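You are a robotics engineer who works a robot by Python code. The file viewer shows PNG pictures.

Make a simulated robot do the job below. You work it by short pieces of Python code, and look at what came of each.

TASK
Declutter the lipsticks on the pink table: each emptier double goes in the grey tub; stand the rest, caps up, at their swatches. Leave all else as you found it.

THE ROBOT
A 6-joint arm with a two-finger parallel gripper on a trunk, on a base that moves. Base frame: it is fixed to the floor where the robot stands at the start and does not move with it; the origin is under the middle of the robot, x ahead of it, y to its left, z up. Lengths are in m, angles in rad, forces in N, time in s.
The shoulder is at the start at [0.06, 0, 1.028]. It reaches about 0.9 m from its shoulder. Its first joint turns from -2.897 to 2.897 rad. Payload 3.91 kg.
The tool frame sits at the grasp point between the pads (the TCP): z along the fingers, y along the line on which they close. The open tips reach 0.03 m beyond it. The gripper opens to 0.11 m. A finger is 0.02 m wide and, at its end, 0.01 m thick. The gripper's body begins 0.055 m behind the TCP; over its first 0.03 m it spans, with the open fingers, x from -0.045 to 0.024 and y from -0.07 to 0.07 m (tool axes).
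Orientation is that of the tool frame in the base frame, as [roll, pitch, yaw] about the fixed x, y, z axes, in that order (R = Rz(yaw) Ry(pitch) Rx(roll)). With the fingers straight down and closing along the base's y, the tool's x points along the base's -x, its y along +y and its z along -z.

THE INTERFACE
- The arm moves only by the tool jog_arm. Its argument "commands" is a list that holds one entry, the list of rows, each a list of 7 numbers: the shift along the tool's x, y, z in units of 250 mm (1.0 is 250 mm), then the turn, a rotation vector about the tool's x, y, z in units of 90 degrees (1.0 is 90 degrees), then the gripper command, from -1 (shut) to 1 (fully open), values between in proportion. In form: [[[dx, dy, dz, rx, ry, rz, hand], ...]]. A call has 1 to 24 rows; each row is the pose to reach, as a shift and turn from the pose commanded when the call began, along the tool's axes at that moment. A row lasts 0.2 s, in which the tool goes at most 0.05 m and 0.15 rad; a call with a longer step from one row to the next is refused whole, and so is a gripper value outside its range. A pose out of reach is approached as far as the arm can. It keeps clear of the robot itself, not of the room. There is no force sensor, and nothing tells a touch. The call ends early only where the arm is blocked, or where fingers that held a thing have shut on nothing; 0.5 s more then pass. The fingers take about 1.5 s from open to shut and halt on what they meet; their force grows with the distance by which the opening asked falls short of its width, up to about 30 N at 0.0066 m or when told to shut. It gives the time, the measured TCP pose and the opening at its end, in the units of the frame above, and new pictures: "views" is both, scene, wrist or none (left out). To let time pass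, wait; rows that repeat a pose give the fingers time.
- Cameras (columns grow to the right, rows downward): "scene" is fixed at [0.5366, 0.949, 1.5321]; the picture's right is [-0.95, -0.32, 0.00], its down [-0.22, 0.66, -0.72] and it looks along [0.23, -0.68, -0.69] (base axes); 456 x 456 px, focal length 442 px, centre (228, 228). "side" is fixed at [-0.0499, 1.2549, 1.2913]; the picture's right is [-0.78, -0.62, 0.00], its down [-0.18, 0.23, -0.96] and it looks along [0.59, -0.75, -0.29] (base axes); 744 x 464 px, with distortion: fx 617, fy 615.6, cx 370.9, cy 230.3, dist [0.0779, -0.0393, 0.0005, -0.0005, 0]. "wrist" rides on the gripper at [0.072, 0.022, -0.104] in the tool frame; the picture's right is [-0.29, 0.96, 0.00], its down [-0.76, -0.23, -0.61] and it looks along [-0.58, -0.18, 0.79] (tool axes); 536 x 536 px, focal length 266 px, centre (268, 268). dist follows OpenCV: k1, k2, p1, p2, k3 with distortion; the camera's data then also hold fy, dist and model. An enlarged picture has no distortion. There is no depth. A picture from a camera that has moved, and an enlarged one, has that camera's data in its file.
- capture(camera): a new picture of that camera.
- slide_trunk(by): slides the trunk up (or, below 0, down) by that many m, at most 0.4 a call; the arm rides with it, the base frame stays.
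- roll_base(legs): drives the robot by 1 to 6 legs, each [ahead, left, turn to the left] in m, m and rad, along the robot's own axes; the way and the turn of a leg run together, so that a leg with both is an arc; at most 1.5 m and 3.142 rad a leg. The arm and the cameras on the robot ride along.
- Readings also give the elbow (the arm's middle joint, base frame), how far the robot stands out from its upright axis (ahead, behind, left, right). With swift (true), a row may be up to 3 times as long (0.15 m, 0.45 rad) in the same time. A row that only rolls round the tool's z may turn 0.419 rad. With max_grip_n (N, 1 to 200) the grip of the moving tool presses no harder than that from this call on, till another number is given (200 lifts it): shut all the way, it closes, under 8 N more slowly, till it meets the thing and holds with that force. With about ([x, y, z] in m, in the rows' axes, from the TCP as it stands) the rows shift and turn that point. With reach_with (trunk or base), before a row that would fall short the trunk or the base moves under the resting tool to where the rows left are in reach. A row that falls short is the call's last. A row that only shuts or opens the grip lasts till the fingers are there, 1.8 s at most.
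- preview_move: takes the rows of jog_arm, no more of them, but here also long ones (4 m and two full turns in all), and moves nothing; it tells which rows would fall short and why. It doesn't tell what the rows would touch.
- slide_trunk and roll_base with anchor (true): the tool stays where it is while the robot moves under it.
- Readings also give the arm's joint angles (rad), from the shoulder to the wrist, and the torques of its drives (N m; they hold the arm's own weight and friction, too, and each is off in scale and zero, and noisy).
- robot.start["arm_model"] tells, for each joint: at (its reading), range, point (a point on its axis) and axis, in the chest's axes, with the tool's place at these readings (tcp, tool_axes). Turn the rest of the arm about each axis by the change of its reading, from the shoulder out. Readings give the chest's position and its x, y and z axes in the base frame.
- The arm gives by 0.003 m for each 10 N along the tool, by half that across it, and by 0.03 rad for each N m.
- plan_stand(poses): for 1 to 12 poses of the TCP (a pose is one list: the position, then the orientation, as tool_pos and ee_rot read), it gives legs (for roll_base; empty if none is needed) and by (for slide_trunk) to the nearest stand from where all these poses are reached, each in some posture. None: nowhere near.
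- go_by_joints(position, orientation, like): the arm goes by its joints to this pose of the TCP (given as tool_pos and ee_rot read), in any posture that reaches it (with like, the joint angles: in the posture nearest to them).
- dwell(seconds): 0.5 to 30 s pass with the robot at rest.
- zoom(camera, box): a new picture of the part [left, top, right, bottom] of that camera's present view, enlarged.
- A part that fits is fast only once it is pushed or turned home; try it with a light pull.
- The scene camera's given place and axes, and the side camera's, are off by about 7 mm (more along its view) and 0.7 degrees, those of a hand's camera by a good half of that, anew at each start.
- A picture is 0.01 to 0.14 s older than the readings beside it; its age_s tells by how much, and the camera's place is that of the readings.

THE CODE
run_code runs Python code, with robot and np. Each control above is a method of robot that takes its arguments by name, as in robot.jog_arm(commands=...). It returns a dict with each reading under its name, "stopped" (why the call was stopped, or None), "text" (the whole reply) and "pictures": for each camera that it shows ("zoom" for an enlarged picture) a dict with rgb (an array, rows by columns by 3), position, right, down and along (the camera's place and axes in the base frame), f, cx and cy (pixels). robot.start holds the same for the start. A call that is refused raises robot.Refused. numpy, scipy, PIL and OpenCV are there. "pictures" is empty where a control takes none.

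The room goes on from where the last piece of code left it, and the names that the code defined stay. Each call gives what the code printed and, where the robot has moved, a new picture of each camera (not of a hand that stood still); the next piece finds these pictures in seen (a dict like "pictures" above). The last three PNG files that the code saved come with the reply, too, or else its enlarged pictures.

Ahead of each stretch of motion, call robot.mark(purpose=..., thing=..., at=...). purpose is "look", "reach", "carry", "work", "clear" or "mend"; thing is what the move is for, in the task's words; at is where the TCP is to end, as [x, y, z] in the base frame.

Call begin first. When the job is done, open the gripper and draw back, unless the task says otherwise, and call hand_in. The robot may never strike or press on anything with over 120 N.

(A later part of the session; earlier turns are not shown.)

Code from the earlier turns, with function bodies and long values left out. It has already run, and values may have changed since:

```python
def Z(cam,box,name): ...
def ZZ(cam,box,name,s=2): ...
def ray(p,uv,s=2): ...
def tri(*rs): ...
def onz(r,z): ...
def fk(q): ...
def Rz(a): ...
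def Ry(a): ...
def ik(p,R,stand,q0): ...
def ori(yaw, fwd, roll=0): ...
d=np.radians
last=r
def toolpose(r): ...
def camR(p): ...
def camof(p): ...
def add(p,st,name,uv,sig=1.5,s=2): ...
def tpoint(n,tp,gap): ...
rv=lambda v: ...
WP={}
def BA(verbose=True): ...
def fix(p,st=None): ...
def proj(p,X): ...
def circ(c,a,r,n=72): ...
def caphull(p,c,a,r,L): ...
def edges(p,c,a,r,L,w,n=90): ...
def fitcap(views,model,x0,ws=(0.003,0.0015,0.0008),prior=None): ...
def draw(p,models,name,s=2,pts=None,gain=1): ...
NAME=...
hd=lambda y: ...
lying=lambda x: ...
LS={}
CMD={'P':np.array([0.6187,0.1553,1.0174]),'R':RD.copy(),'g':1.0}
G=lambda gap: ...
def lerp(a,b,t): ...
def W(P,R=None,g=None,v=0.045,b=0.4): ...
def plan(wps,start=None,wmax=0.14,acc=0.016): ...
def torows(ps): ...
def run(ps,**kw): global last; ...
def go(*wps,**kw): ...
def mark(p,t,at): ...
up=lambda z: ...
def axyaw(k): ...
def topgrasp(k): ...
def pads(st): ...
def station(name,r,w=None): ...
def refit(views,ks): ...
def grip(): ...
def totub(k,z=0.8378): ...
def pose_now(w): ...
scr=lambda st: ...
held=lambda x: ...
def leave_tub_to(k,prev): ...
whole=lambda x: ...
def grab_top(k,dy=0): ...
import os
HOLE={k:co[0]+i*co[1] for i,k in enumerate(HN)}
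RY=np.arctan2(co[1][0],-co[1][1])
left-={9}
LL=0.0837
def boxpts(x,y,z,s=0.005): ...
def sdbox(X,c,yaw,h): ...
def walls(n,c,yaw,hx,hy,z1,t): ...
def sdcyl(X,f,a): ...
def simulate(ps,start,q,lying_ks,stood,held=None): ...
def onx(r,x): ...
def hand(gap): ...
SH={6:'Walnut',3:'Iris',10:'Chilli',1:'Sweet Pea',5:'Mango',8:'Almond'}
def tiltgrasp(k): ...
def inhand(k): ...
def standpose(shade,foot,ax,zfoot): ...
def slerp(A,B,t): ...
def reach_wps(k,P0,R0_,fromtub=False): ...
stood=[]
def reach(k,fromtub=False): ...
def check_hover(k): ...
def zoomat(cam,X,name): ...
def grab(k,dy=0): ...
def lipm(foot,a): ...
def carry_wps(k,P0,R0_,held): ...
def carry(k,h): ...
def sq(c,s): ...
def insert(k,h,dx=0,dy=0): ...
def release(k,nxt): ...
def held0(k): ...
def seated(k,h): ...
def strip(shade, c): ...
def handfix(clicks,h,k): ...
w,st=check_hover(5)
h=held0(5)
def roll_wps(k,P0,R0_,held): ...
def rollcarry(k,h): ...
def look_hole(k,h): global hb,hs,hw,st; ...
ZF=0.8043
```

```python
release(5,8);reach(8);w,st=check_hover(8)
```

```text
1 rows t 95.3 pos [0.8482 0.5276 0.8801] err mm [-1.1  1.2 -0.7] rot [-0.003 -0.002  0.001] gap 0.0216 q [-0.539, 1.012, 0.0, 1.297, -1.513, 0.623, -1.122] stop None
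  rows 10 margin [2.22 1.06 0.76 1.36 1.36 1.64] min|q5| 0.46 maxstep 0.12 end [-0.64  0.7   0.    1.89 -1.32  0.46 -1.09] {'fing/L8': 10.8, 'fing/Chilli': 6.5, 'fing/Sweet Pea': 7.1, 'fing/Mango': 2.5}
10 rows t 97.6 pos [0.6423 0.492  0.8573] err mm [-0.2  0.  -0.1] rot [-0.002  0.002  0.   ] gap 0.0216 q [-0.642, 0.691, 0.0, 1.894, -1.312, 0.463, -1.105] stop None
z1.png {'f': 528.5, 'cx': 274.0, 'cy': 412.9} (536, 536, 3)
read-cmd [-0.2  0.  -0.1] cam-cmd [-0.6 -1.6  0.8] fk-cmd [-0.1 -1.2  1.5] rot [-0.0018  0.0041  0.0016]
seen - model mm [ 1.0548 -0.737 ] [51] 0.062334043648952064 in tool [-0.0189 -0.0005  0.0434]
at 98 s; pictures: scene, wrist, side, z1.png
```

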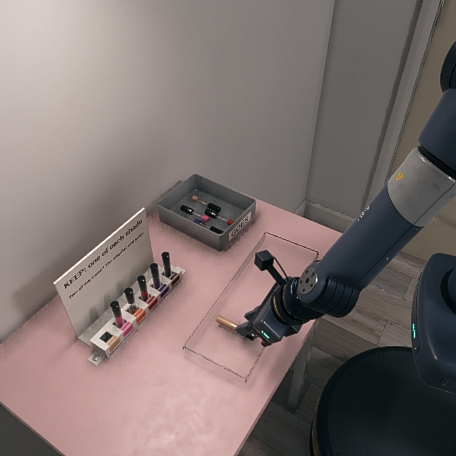

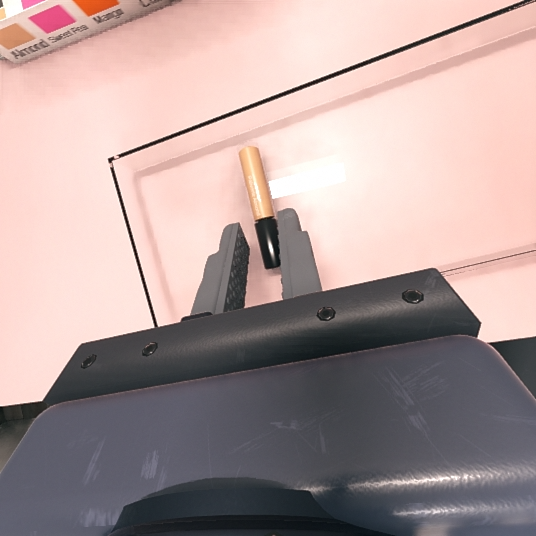

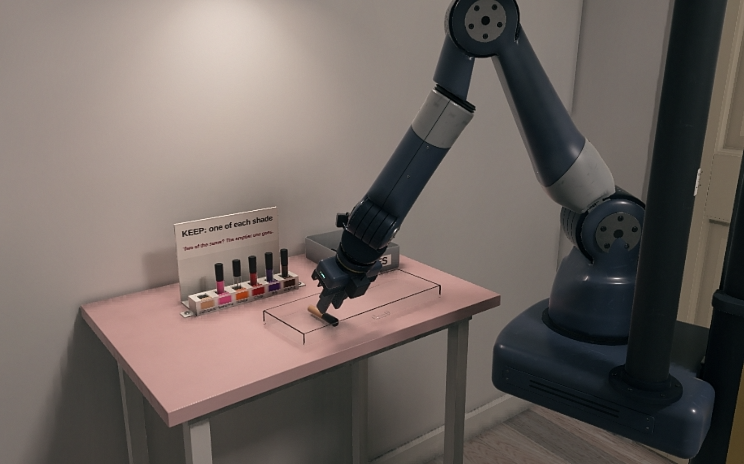

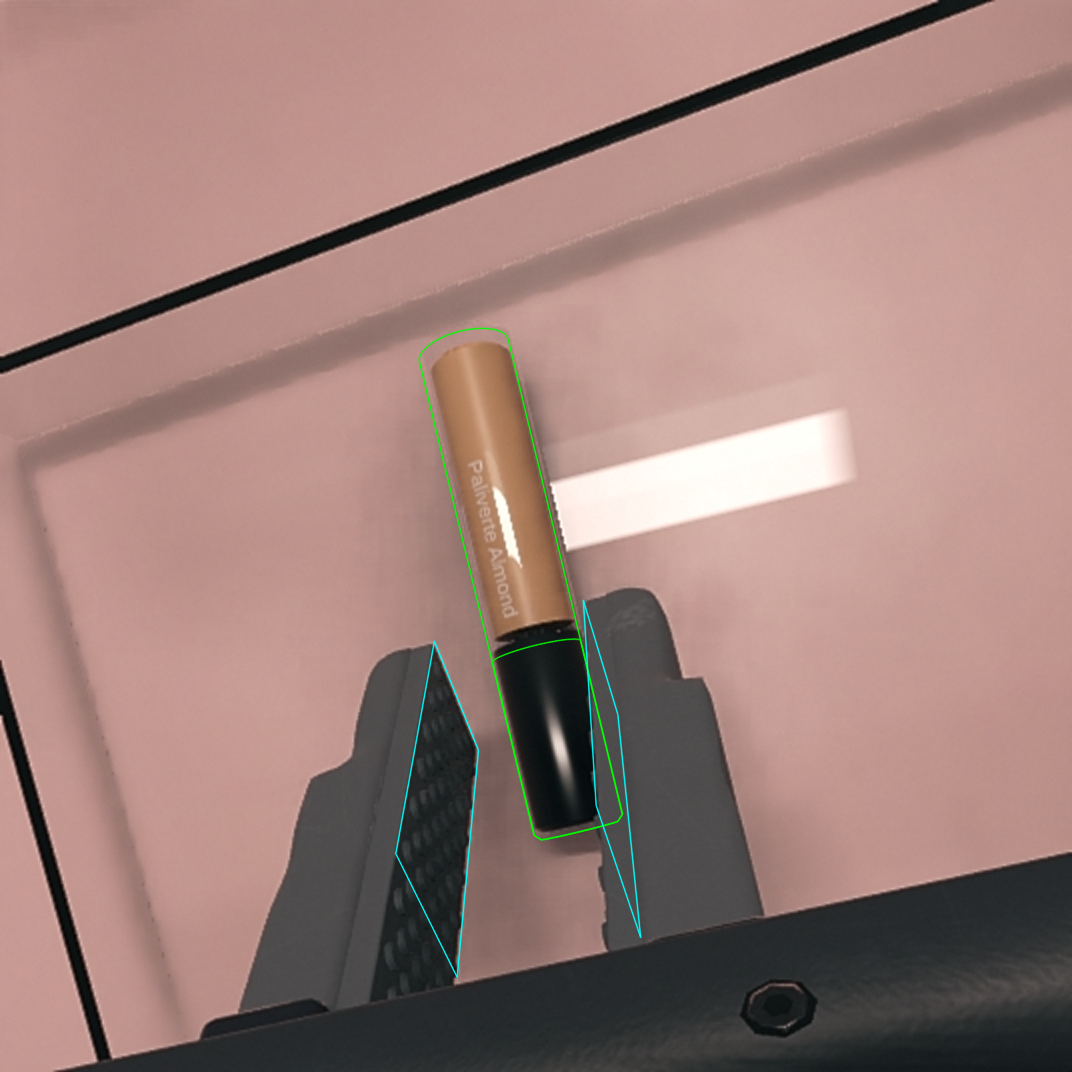

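```python
LS[8][:3]-=hd(LS[8][3])*0.001
grab(8,-0.0004);h=held0(8);rollcarry(8,h);look_hole(8,h)
```

```text
4 rows t 99.3 pos [0.6433 0.4926 0.8369] err mm [-0.2  0.4  1.5] rot [-0.004  0.005 -0.   ] gap 0.0146 q [-0.642, 0.754, 0.0, 1.887, -1.419, 0.452, -0.986] stop None
0.022
  rows 24 margin [2.18 1.   0.75 1.49 1.26 1.27] min|q5| 0.46 maxstep 0.15 end [-0.63  1.06  0.    1.05 -1.23  0.73  1.73] {'fing/Sweet Pea': 11.3, 'fing/floor': 5.0, 'lip/tray': 11.1, 'lip/rack': 10.4, 'lip/floor': 3.2}
Traceback (most recent call last):
  File "code52", line 3, in <module>
    grab(8,-0.0004);h=held0(8);rollcarry(8,h);look_hole(8,h)
                               ~~~~~~~~~^^^^^
  File "code49", line 12, in rollcarry
    t=robot.preview_move(commands=[torows(ps)])['text'];assert 'every row is in reach' in t,t
                                                               ^^^^^^^^^^^^^^^^^^^^^^^^^^^^
AssertionError: would fall short: row 23, 24 (row 23: joint 6 at its end (1 is at the shoulder); short by 0.008 m and 1.99 rad; another posture of the arm reaches the last pose; with reach_with the robot looks for a place from which the rows are in reach)
at 99 s; pictures: scene, wrist, side
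```

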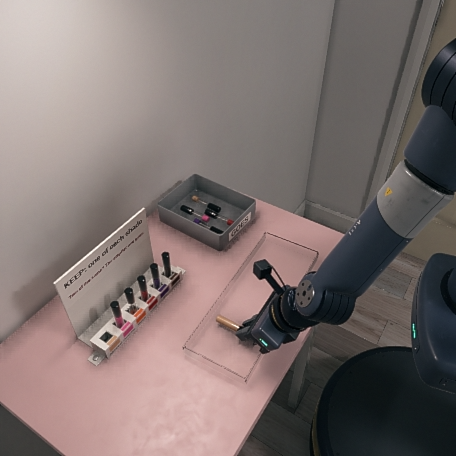

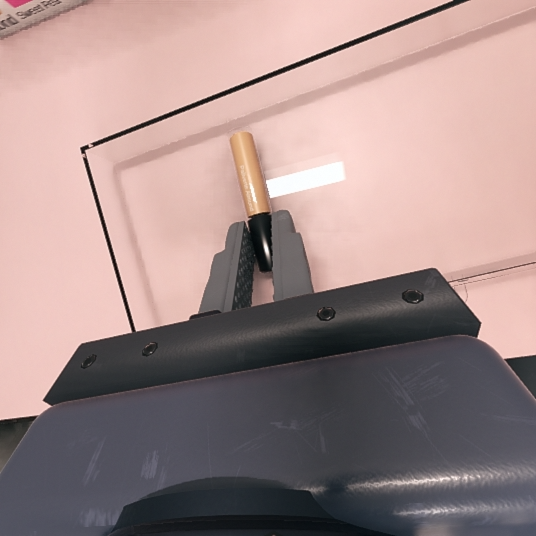

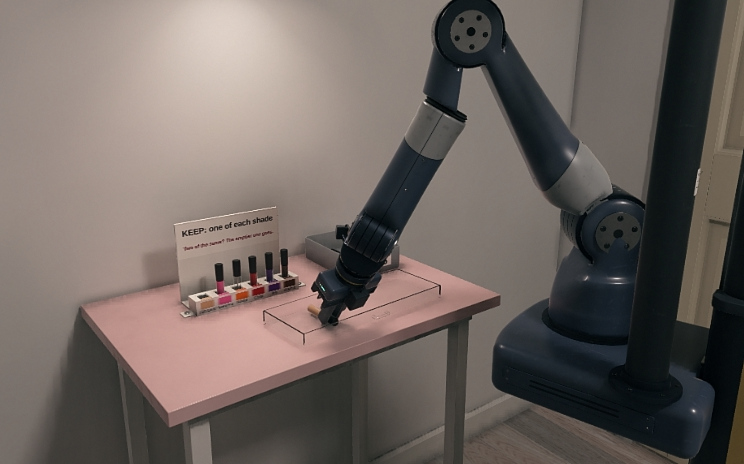

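```python
cur=(CMD['P'],CMD['R'],CMD['g']);ps=plan(roll_wps(8,cur[0],cur[1],h),wmax=0.1492,acc=0.022)
print(np.array(torows(ps))[-5:])
_torows=torows
def torows(ps):
    rows=_torows(ps);prev=np.zeros(3)
    for r in rows:
        v=np.array(r[3:6]);n=np.linalg.norm(v)
        if n>1 and np.linalg.norm(v*(1-4/n)-prev)<np.linalg.norm(v-prev): v=v*(1-4/n)
        r[3:6]=[float(x) for x in v];prev=v
    return rows
print(np.array(torows(ps))[-5:])
print(robot.preview_move(commands=[torows(ps)])['text'])
```

```text
[[ 0.7147 -0.5579 -0.0259  0.272   0.0518  1.7361 -1.    ]
 [ 0.742  -0.5895 -0.0046  0.2995  0.0435  1.8272 -1.    ]
 [ 0.7905 -0.5993  0.0649  0.3261  0.035   1.912  -1.    ]
 [ 0.8407 -0.596   0.146  -0.3446 -0.0275 -1.9615 -1.    ]
 [ 0.8287 -0.5956  0.1825 -0.3443 -0.0264 -1.9528 -1.    ]]
[[ 0.7147 -0.5579 -0.0259  0.272   0.0518  1.7361 -1.    ]
 [ 0.742  -0.5895 -0.0046  0.2995  0.0435  1.8272 -1.    ]
 [ 0.7905 -0.5993  0.0649  0.3261  0.035   1.912  -1.    ]
 [ 0.8407 -0.596   0.146   0.3474  0.0278  1.9778 -1.    ]
 [ 0.8287 -0.5956  0.1825  0.3502  0.0268  1.9861 -1.    ]]
every row is in reach
at 99 s; pictures: scene, wrist, side
```

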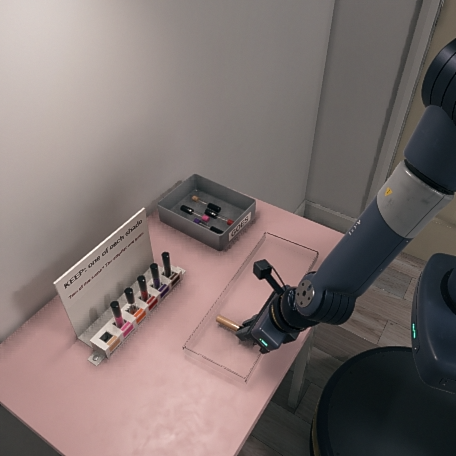

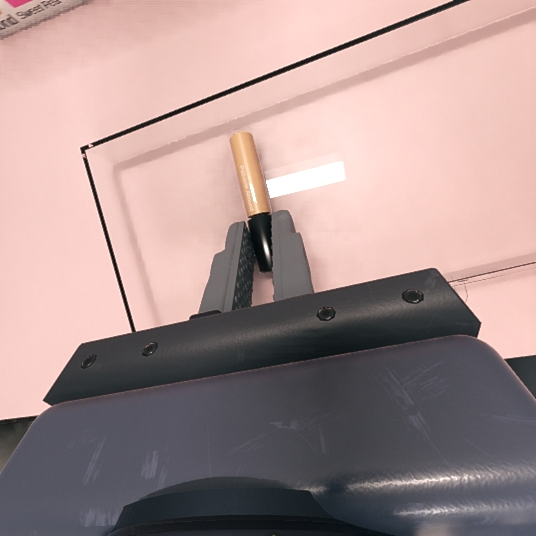

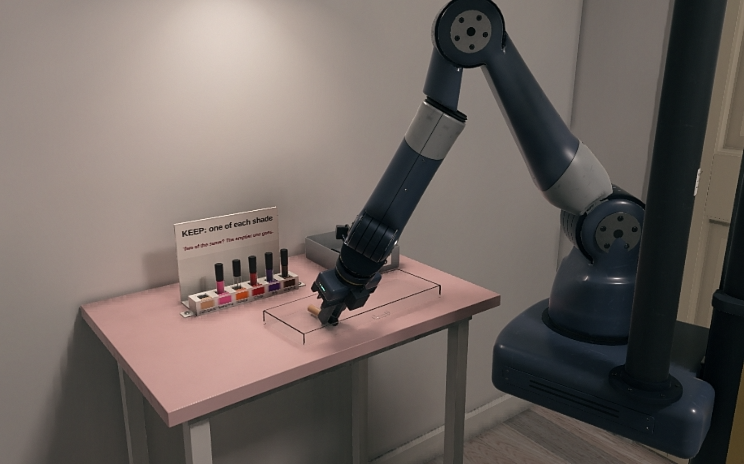

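```python
rollcarry(8,h);look_hole(8,h)
```

```text
0.022
  rows 24 margin [2.18 1.   0.75 1.49 1.26 1.27] min|q5| 0.46 maxstep 0.15 end [-0.63  1.06  0.    1.05 -1.23  0.73  1.73] {'fing/Sweet Pea': 11.3, 'fing/floor': 5.0, 'lip/tray': 11.1, 'lip/rack': 10.4, 'lip/floor': 3.2}
24 rows t 104.5 pos [0.8676 0.5984 0.9176] err mm [1.3 1.7 0.7] rot [-0.001  0.004 -0.003] gap 0.0146 q [-0.627, 1.054, 0.0, 1.054, -1.225, 0.731, 1.724] stop None
z1.png {'f': 792.8, 'cx': 291.8, 'cy': 589.6} (536, 536, 3)
read-cmd [1.3 1.7 0.7] cam-cmd [ 1.  -1.1 -1.1] fk-cmd [ 0.4 -1.2  1.9] rot [ 0.0003  0.0015 -0.0025]
foot-hole (rack axes) mm [ 0.7 -0.  11.4] axis [0.0025 0.     1.    ]
z2.png {'f': 2649.1, 'cx': 978.0, 'cy': -372.0} (456, 456, 3)
z3.png {'f': 3706.2, 'cx': 1377.8, 'cy': -45.9} (462, 744, 3)
at 105 s; pictures: scene, wrist, side, z1.png, z2.png, z3.png
```

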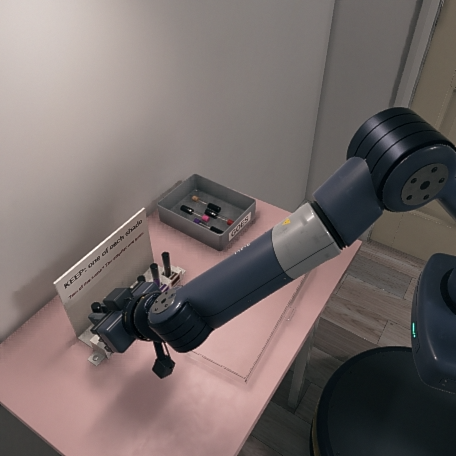

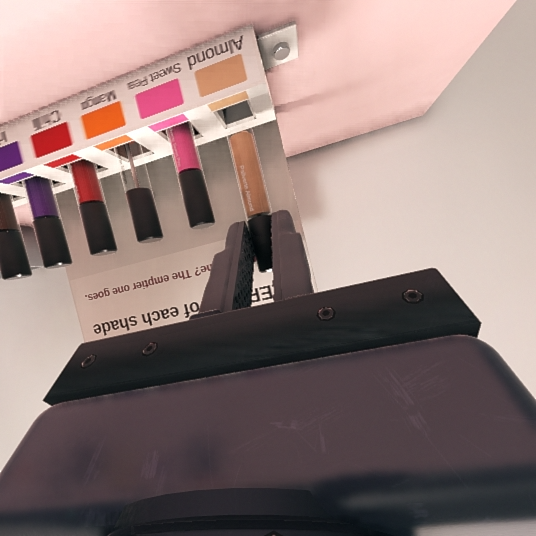

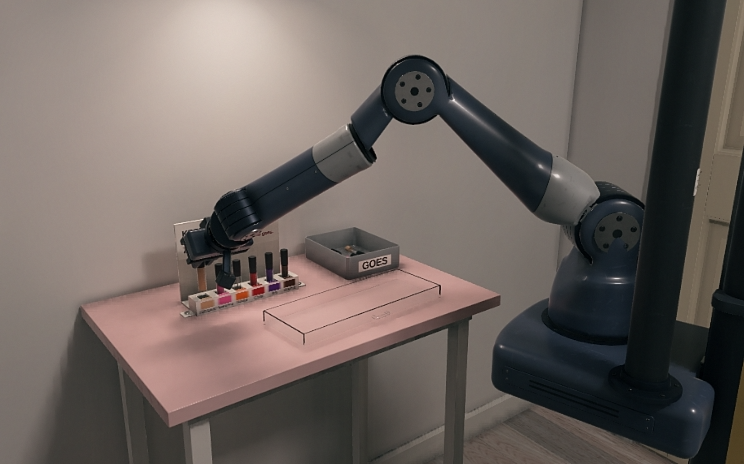

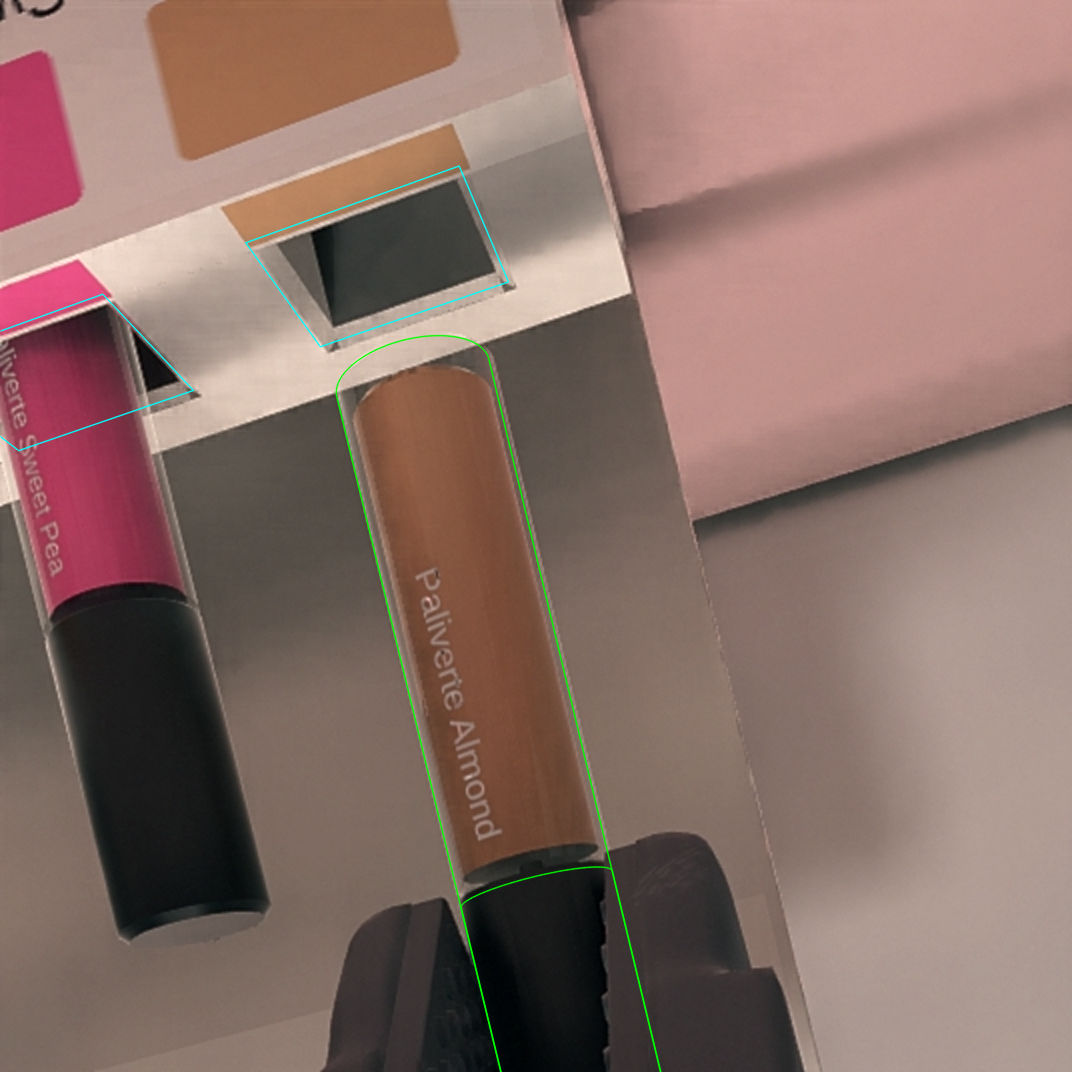

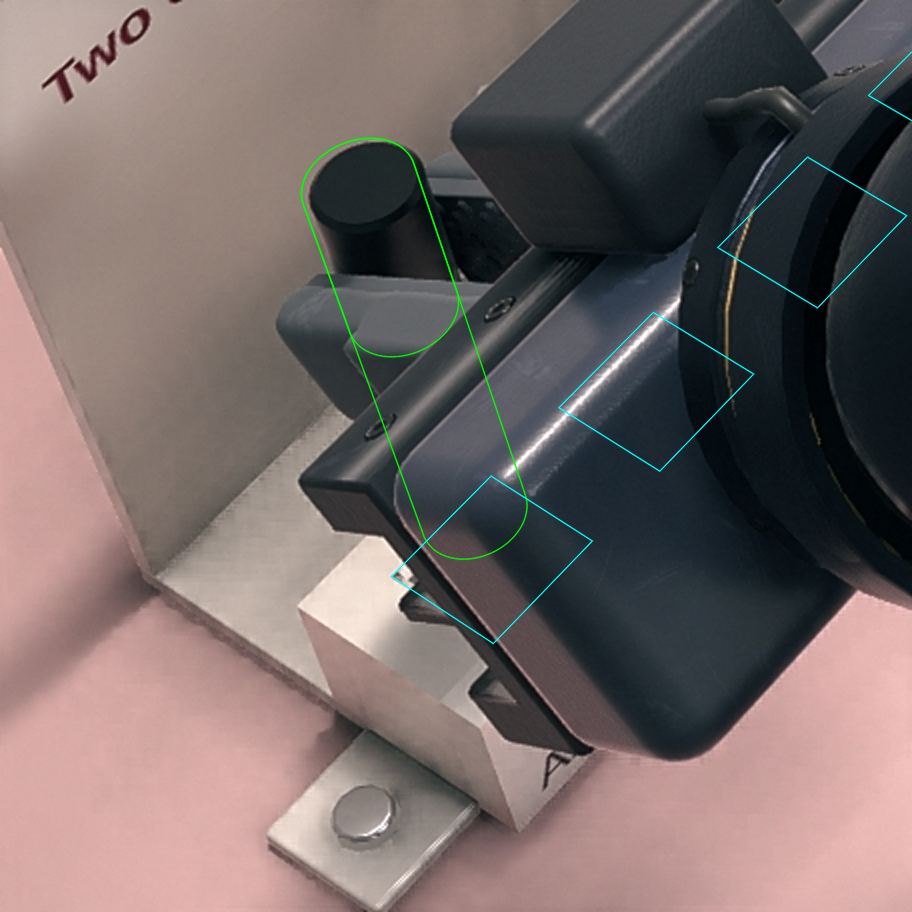

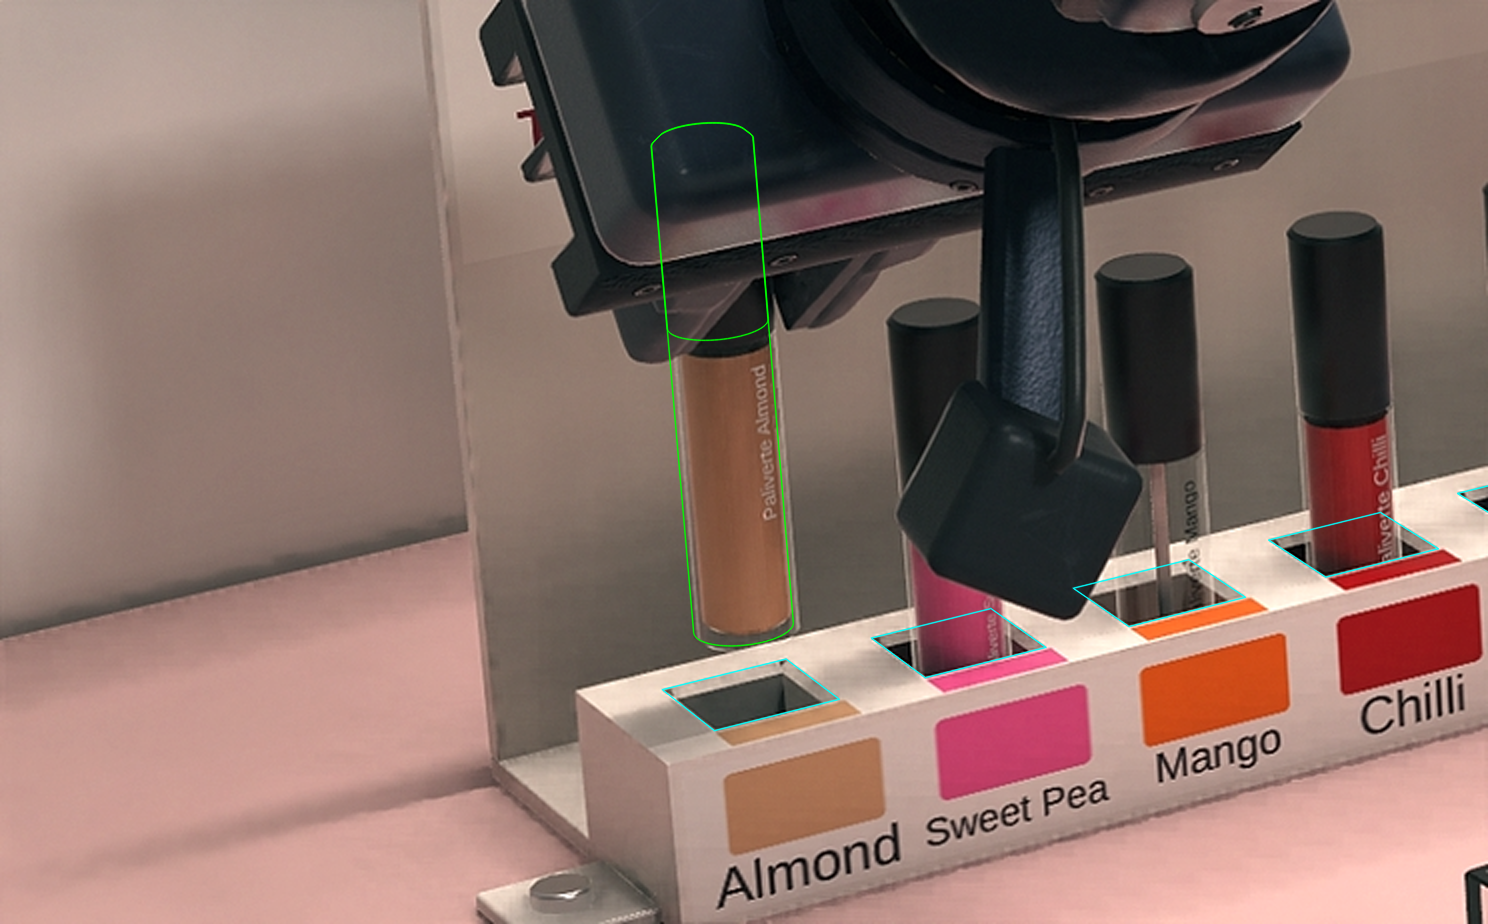

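```python
ZF=0.8046
insert(8,h,0.0001,0.0003);seated(8,h)
END=np.array([0.66,0.50,1.02])
mark('clear','full Almond lipstick',END);r=run([(CMD['P'],CMD['R'],G(0.0225))]);assert r['finger_gap']>0.02;stood.append('Almond')
P0=CMD['P'];cur=(P0,CMD['R'],CMD['g'])
ps=plan([W(P0+up(0.05)-hd(RY)*0.05,v=0.03),W(END,ori(RY,d(20)),1.0)])
simulate(ps,cur,np.array(last['joint angles']),left,stood)
assert 'every row is in reach' in robot.preview_move(commands=[torows(ps)])['text']
run(ps)
fa=ZZ('side',[175,238,309,321],'z1.png');fb=ZZ('scene',[150,155,264,269],'z2.png');fc=ZZ('side',[260,230,450,380],'z3.png')
draw(fix(fa),[lipm(np.r_[HOLE[s][:2],0.8033],up(1.))[0] for s in HOLE],'z1.png',gain=1.2)
draw(fix(fc),[],'z3.png',pts=[np.array([WP['tray'+s] for s in('BL','BR','FR','FL')]),np.array([WP['lab'+s] for s in('TL','TR','BR','BL')])])
```

```text
5 rows t 105.9 pos [0.8668 0.5957 0.8818] err mm [ 0.4 -1.3  0.7] rot [-0.003  0.003 -0.   ] gap 0.0146 q [-0.627, 1.119, 0.0, 1.051, -1.29, 0.712, 1.81] stop None
read-cmd [ 0.4 -1.3  0.7] cam-cmd [ 0.3  0.9 -0.9] fk-cmd [ 0.  -1.5  0.9] rot [-0.0027  0.0025  0.0004]
foot z 0.8047971540300604 [0.08, -23.69, 0.12, -5.81, -0.75, 0.3, 0.13]
1 rows t 106.5 pos [0.867  0.5975 0.8812] err mm [0.6 0.5 0.1] rot [-0.002  0.006  0.002] gap 0.0228 q [-0.628, 1.119, 0.0, 1.049, -1.286, 0.714, 1.806] stop None
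  rows 10 margin [2.17 0.95 1.03 1.57 1.07 1.18] min|q5| 0.72 maxstep 0.21 end [-0.55  0.41  0.    1.57 -0.31  0.94  0.96] {'fing/Sweet Pea': 6.6, 'fing/Almond': 3.0}
10 rows t 109.6 pos [0.6589 0.4989 1.0203] err mm [-1.1 -1.1  0.3] rot [-0.     0.001  0.004] gap 0.1097 q [-0.548, 0.412, 0.0, 1.566, -0.305, 0.939, 0.948] stop None
z1.png {'f': 3431.1, 'cx': 1084.0, 'cy': -42.5} (462, 744, 3)
z2.png {'f': 1766.1, 'cx': 312.0, 'cy': 292.0} (456, 456, 3)
z3.png {'f': 1904.3, 'cx': 420.7, 'cy': 0.9} (462, 744, 3)
at 110 s; pictures: scene, wrist, side, z2.png, z1.png, z3.png
```

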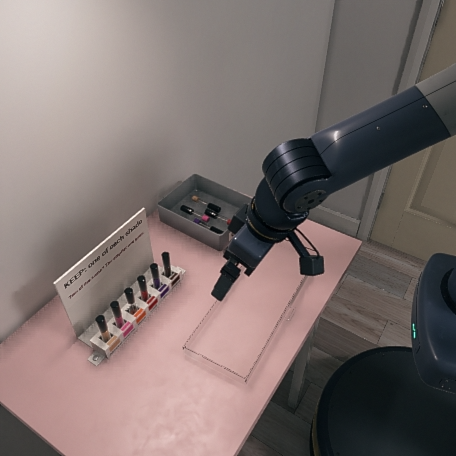

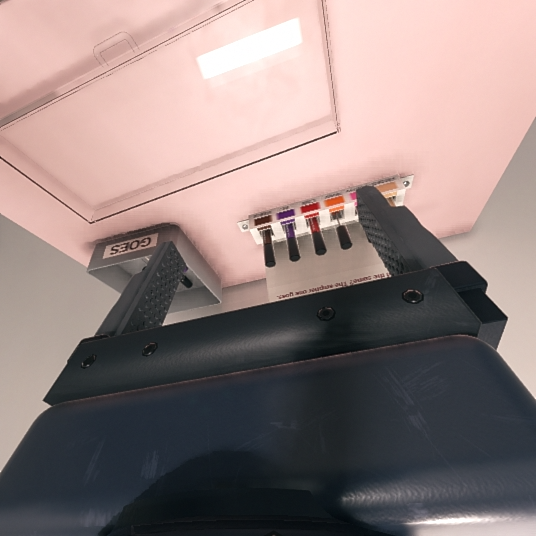

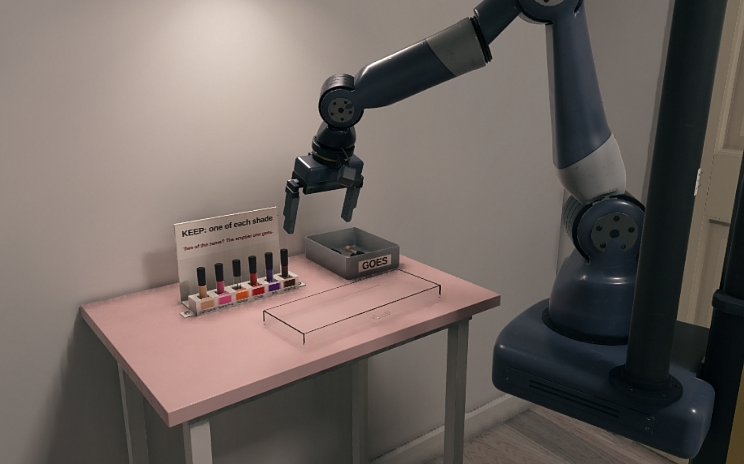

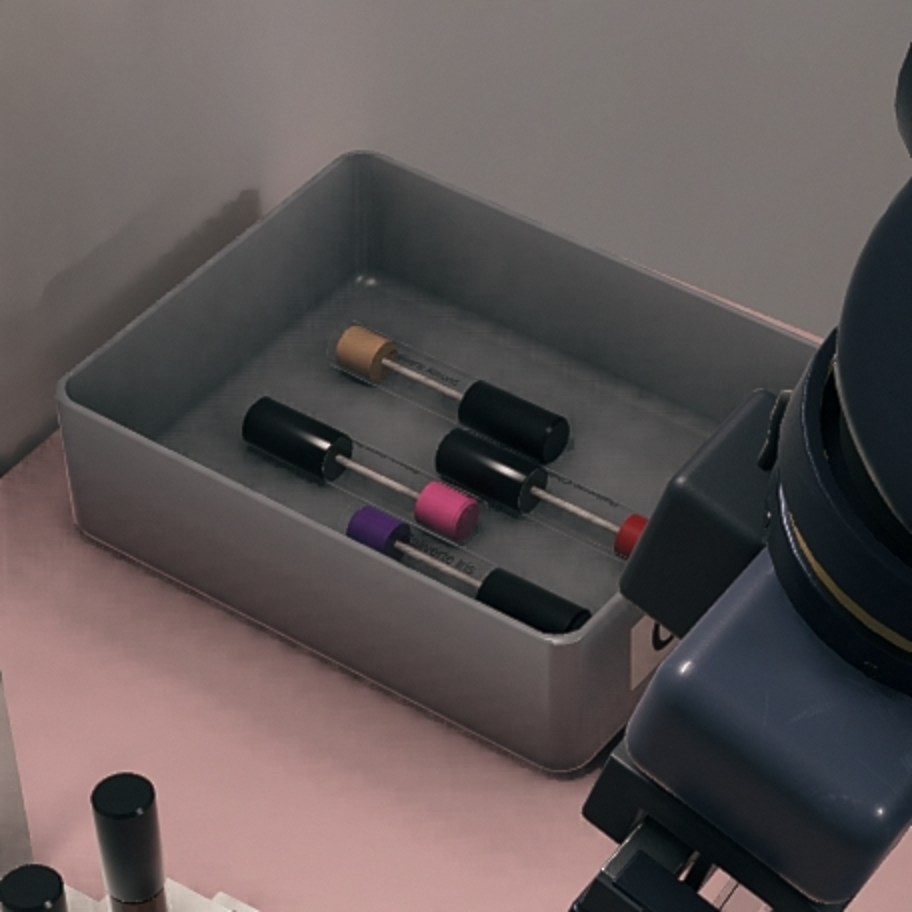

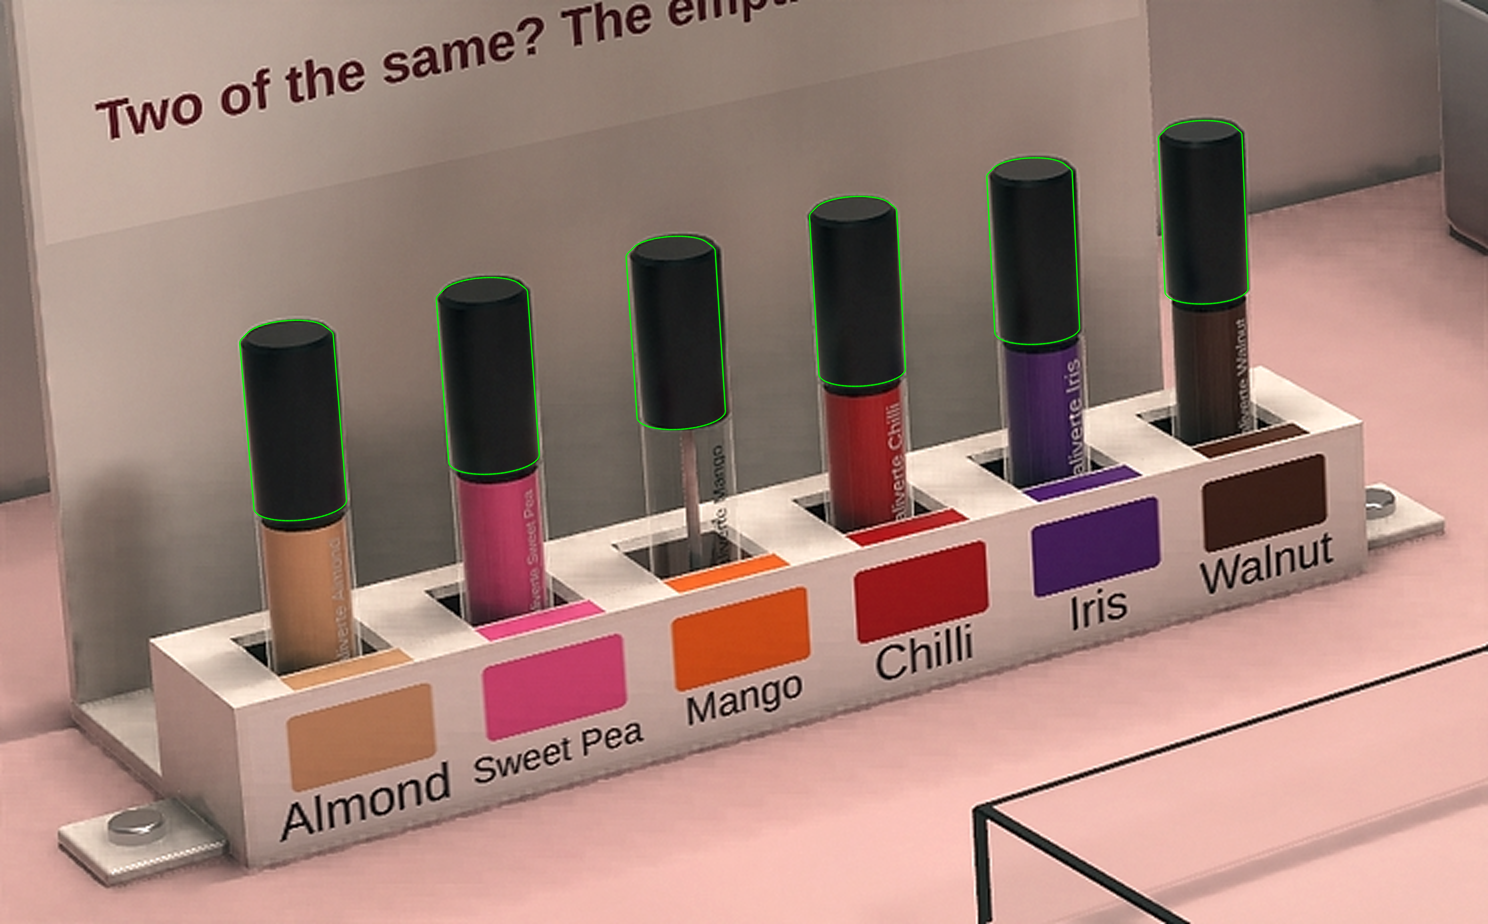

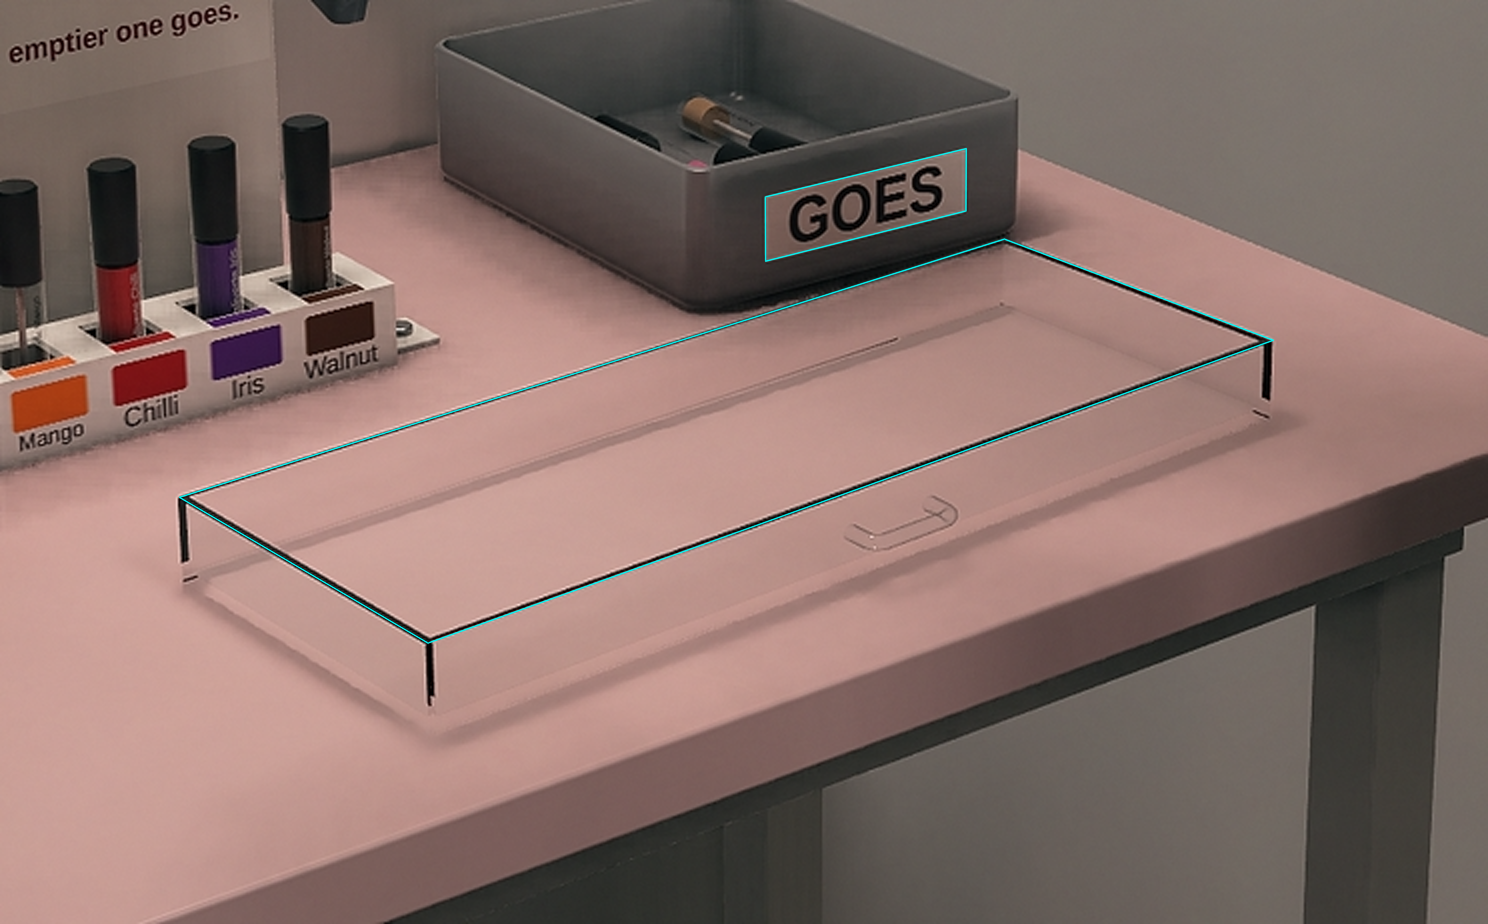

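Request:
hand_in()

```text
Handed in.
```

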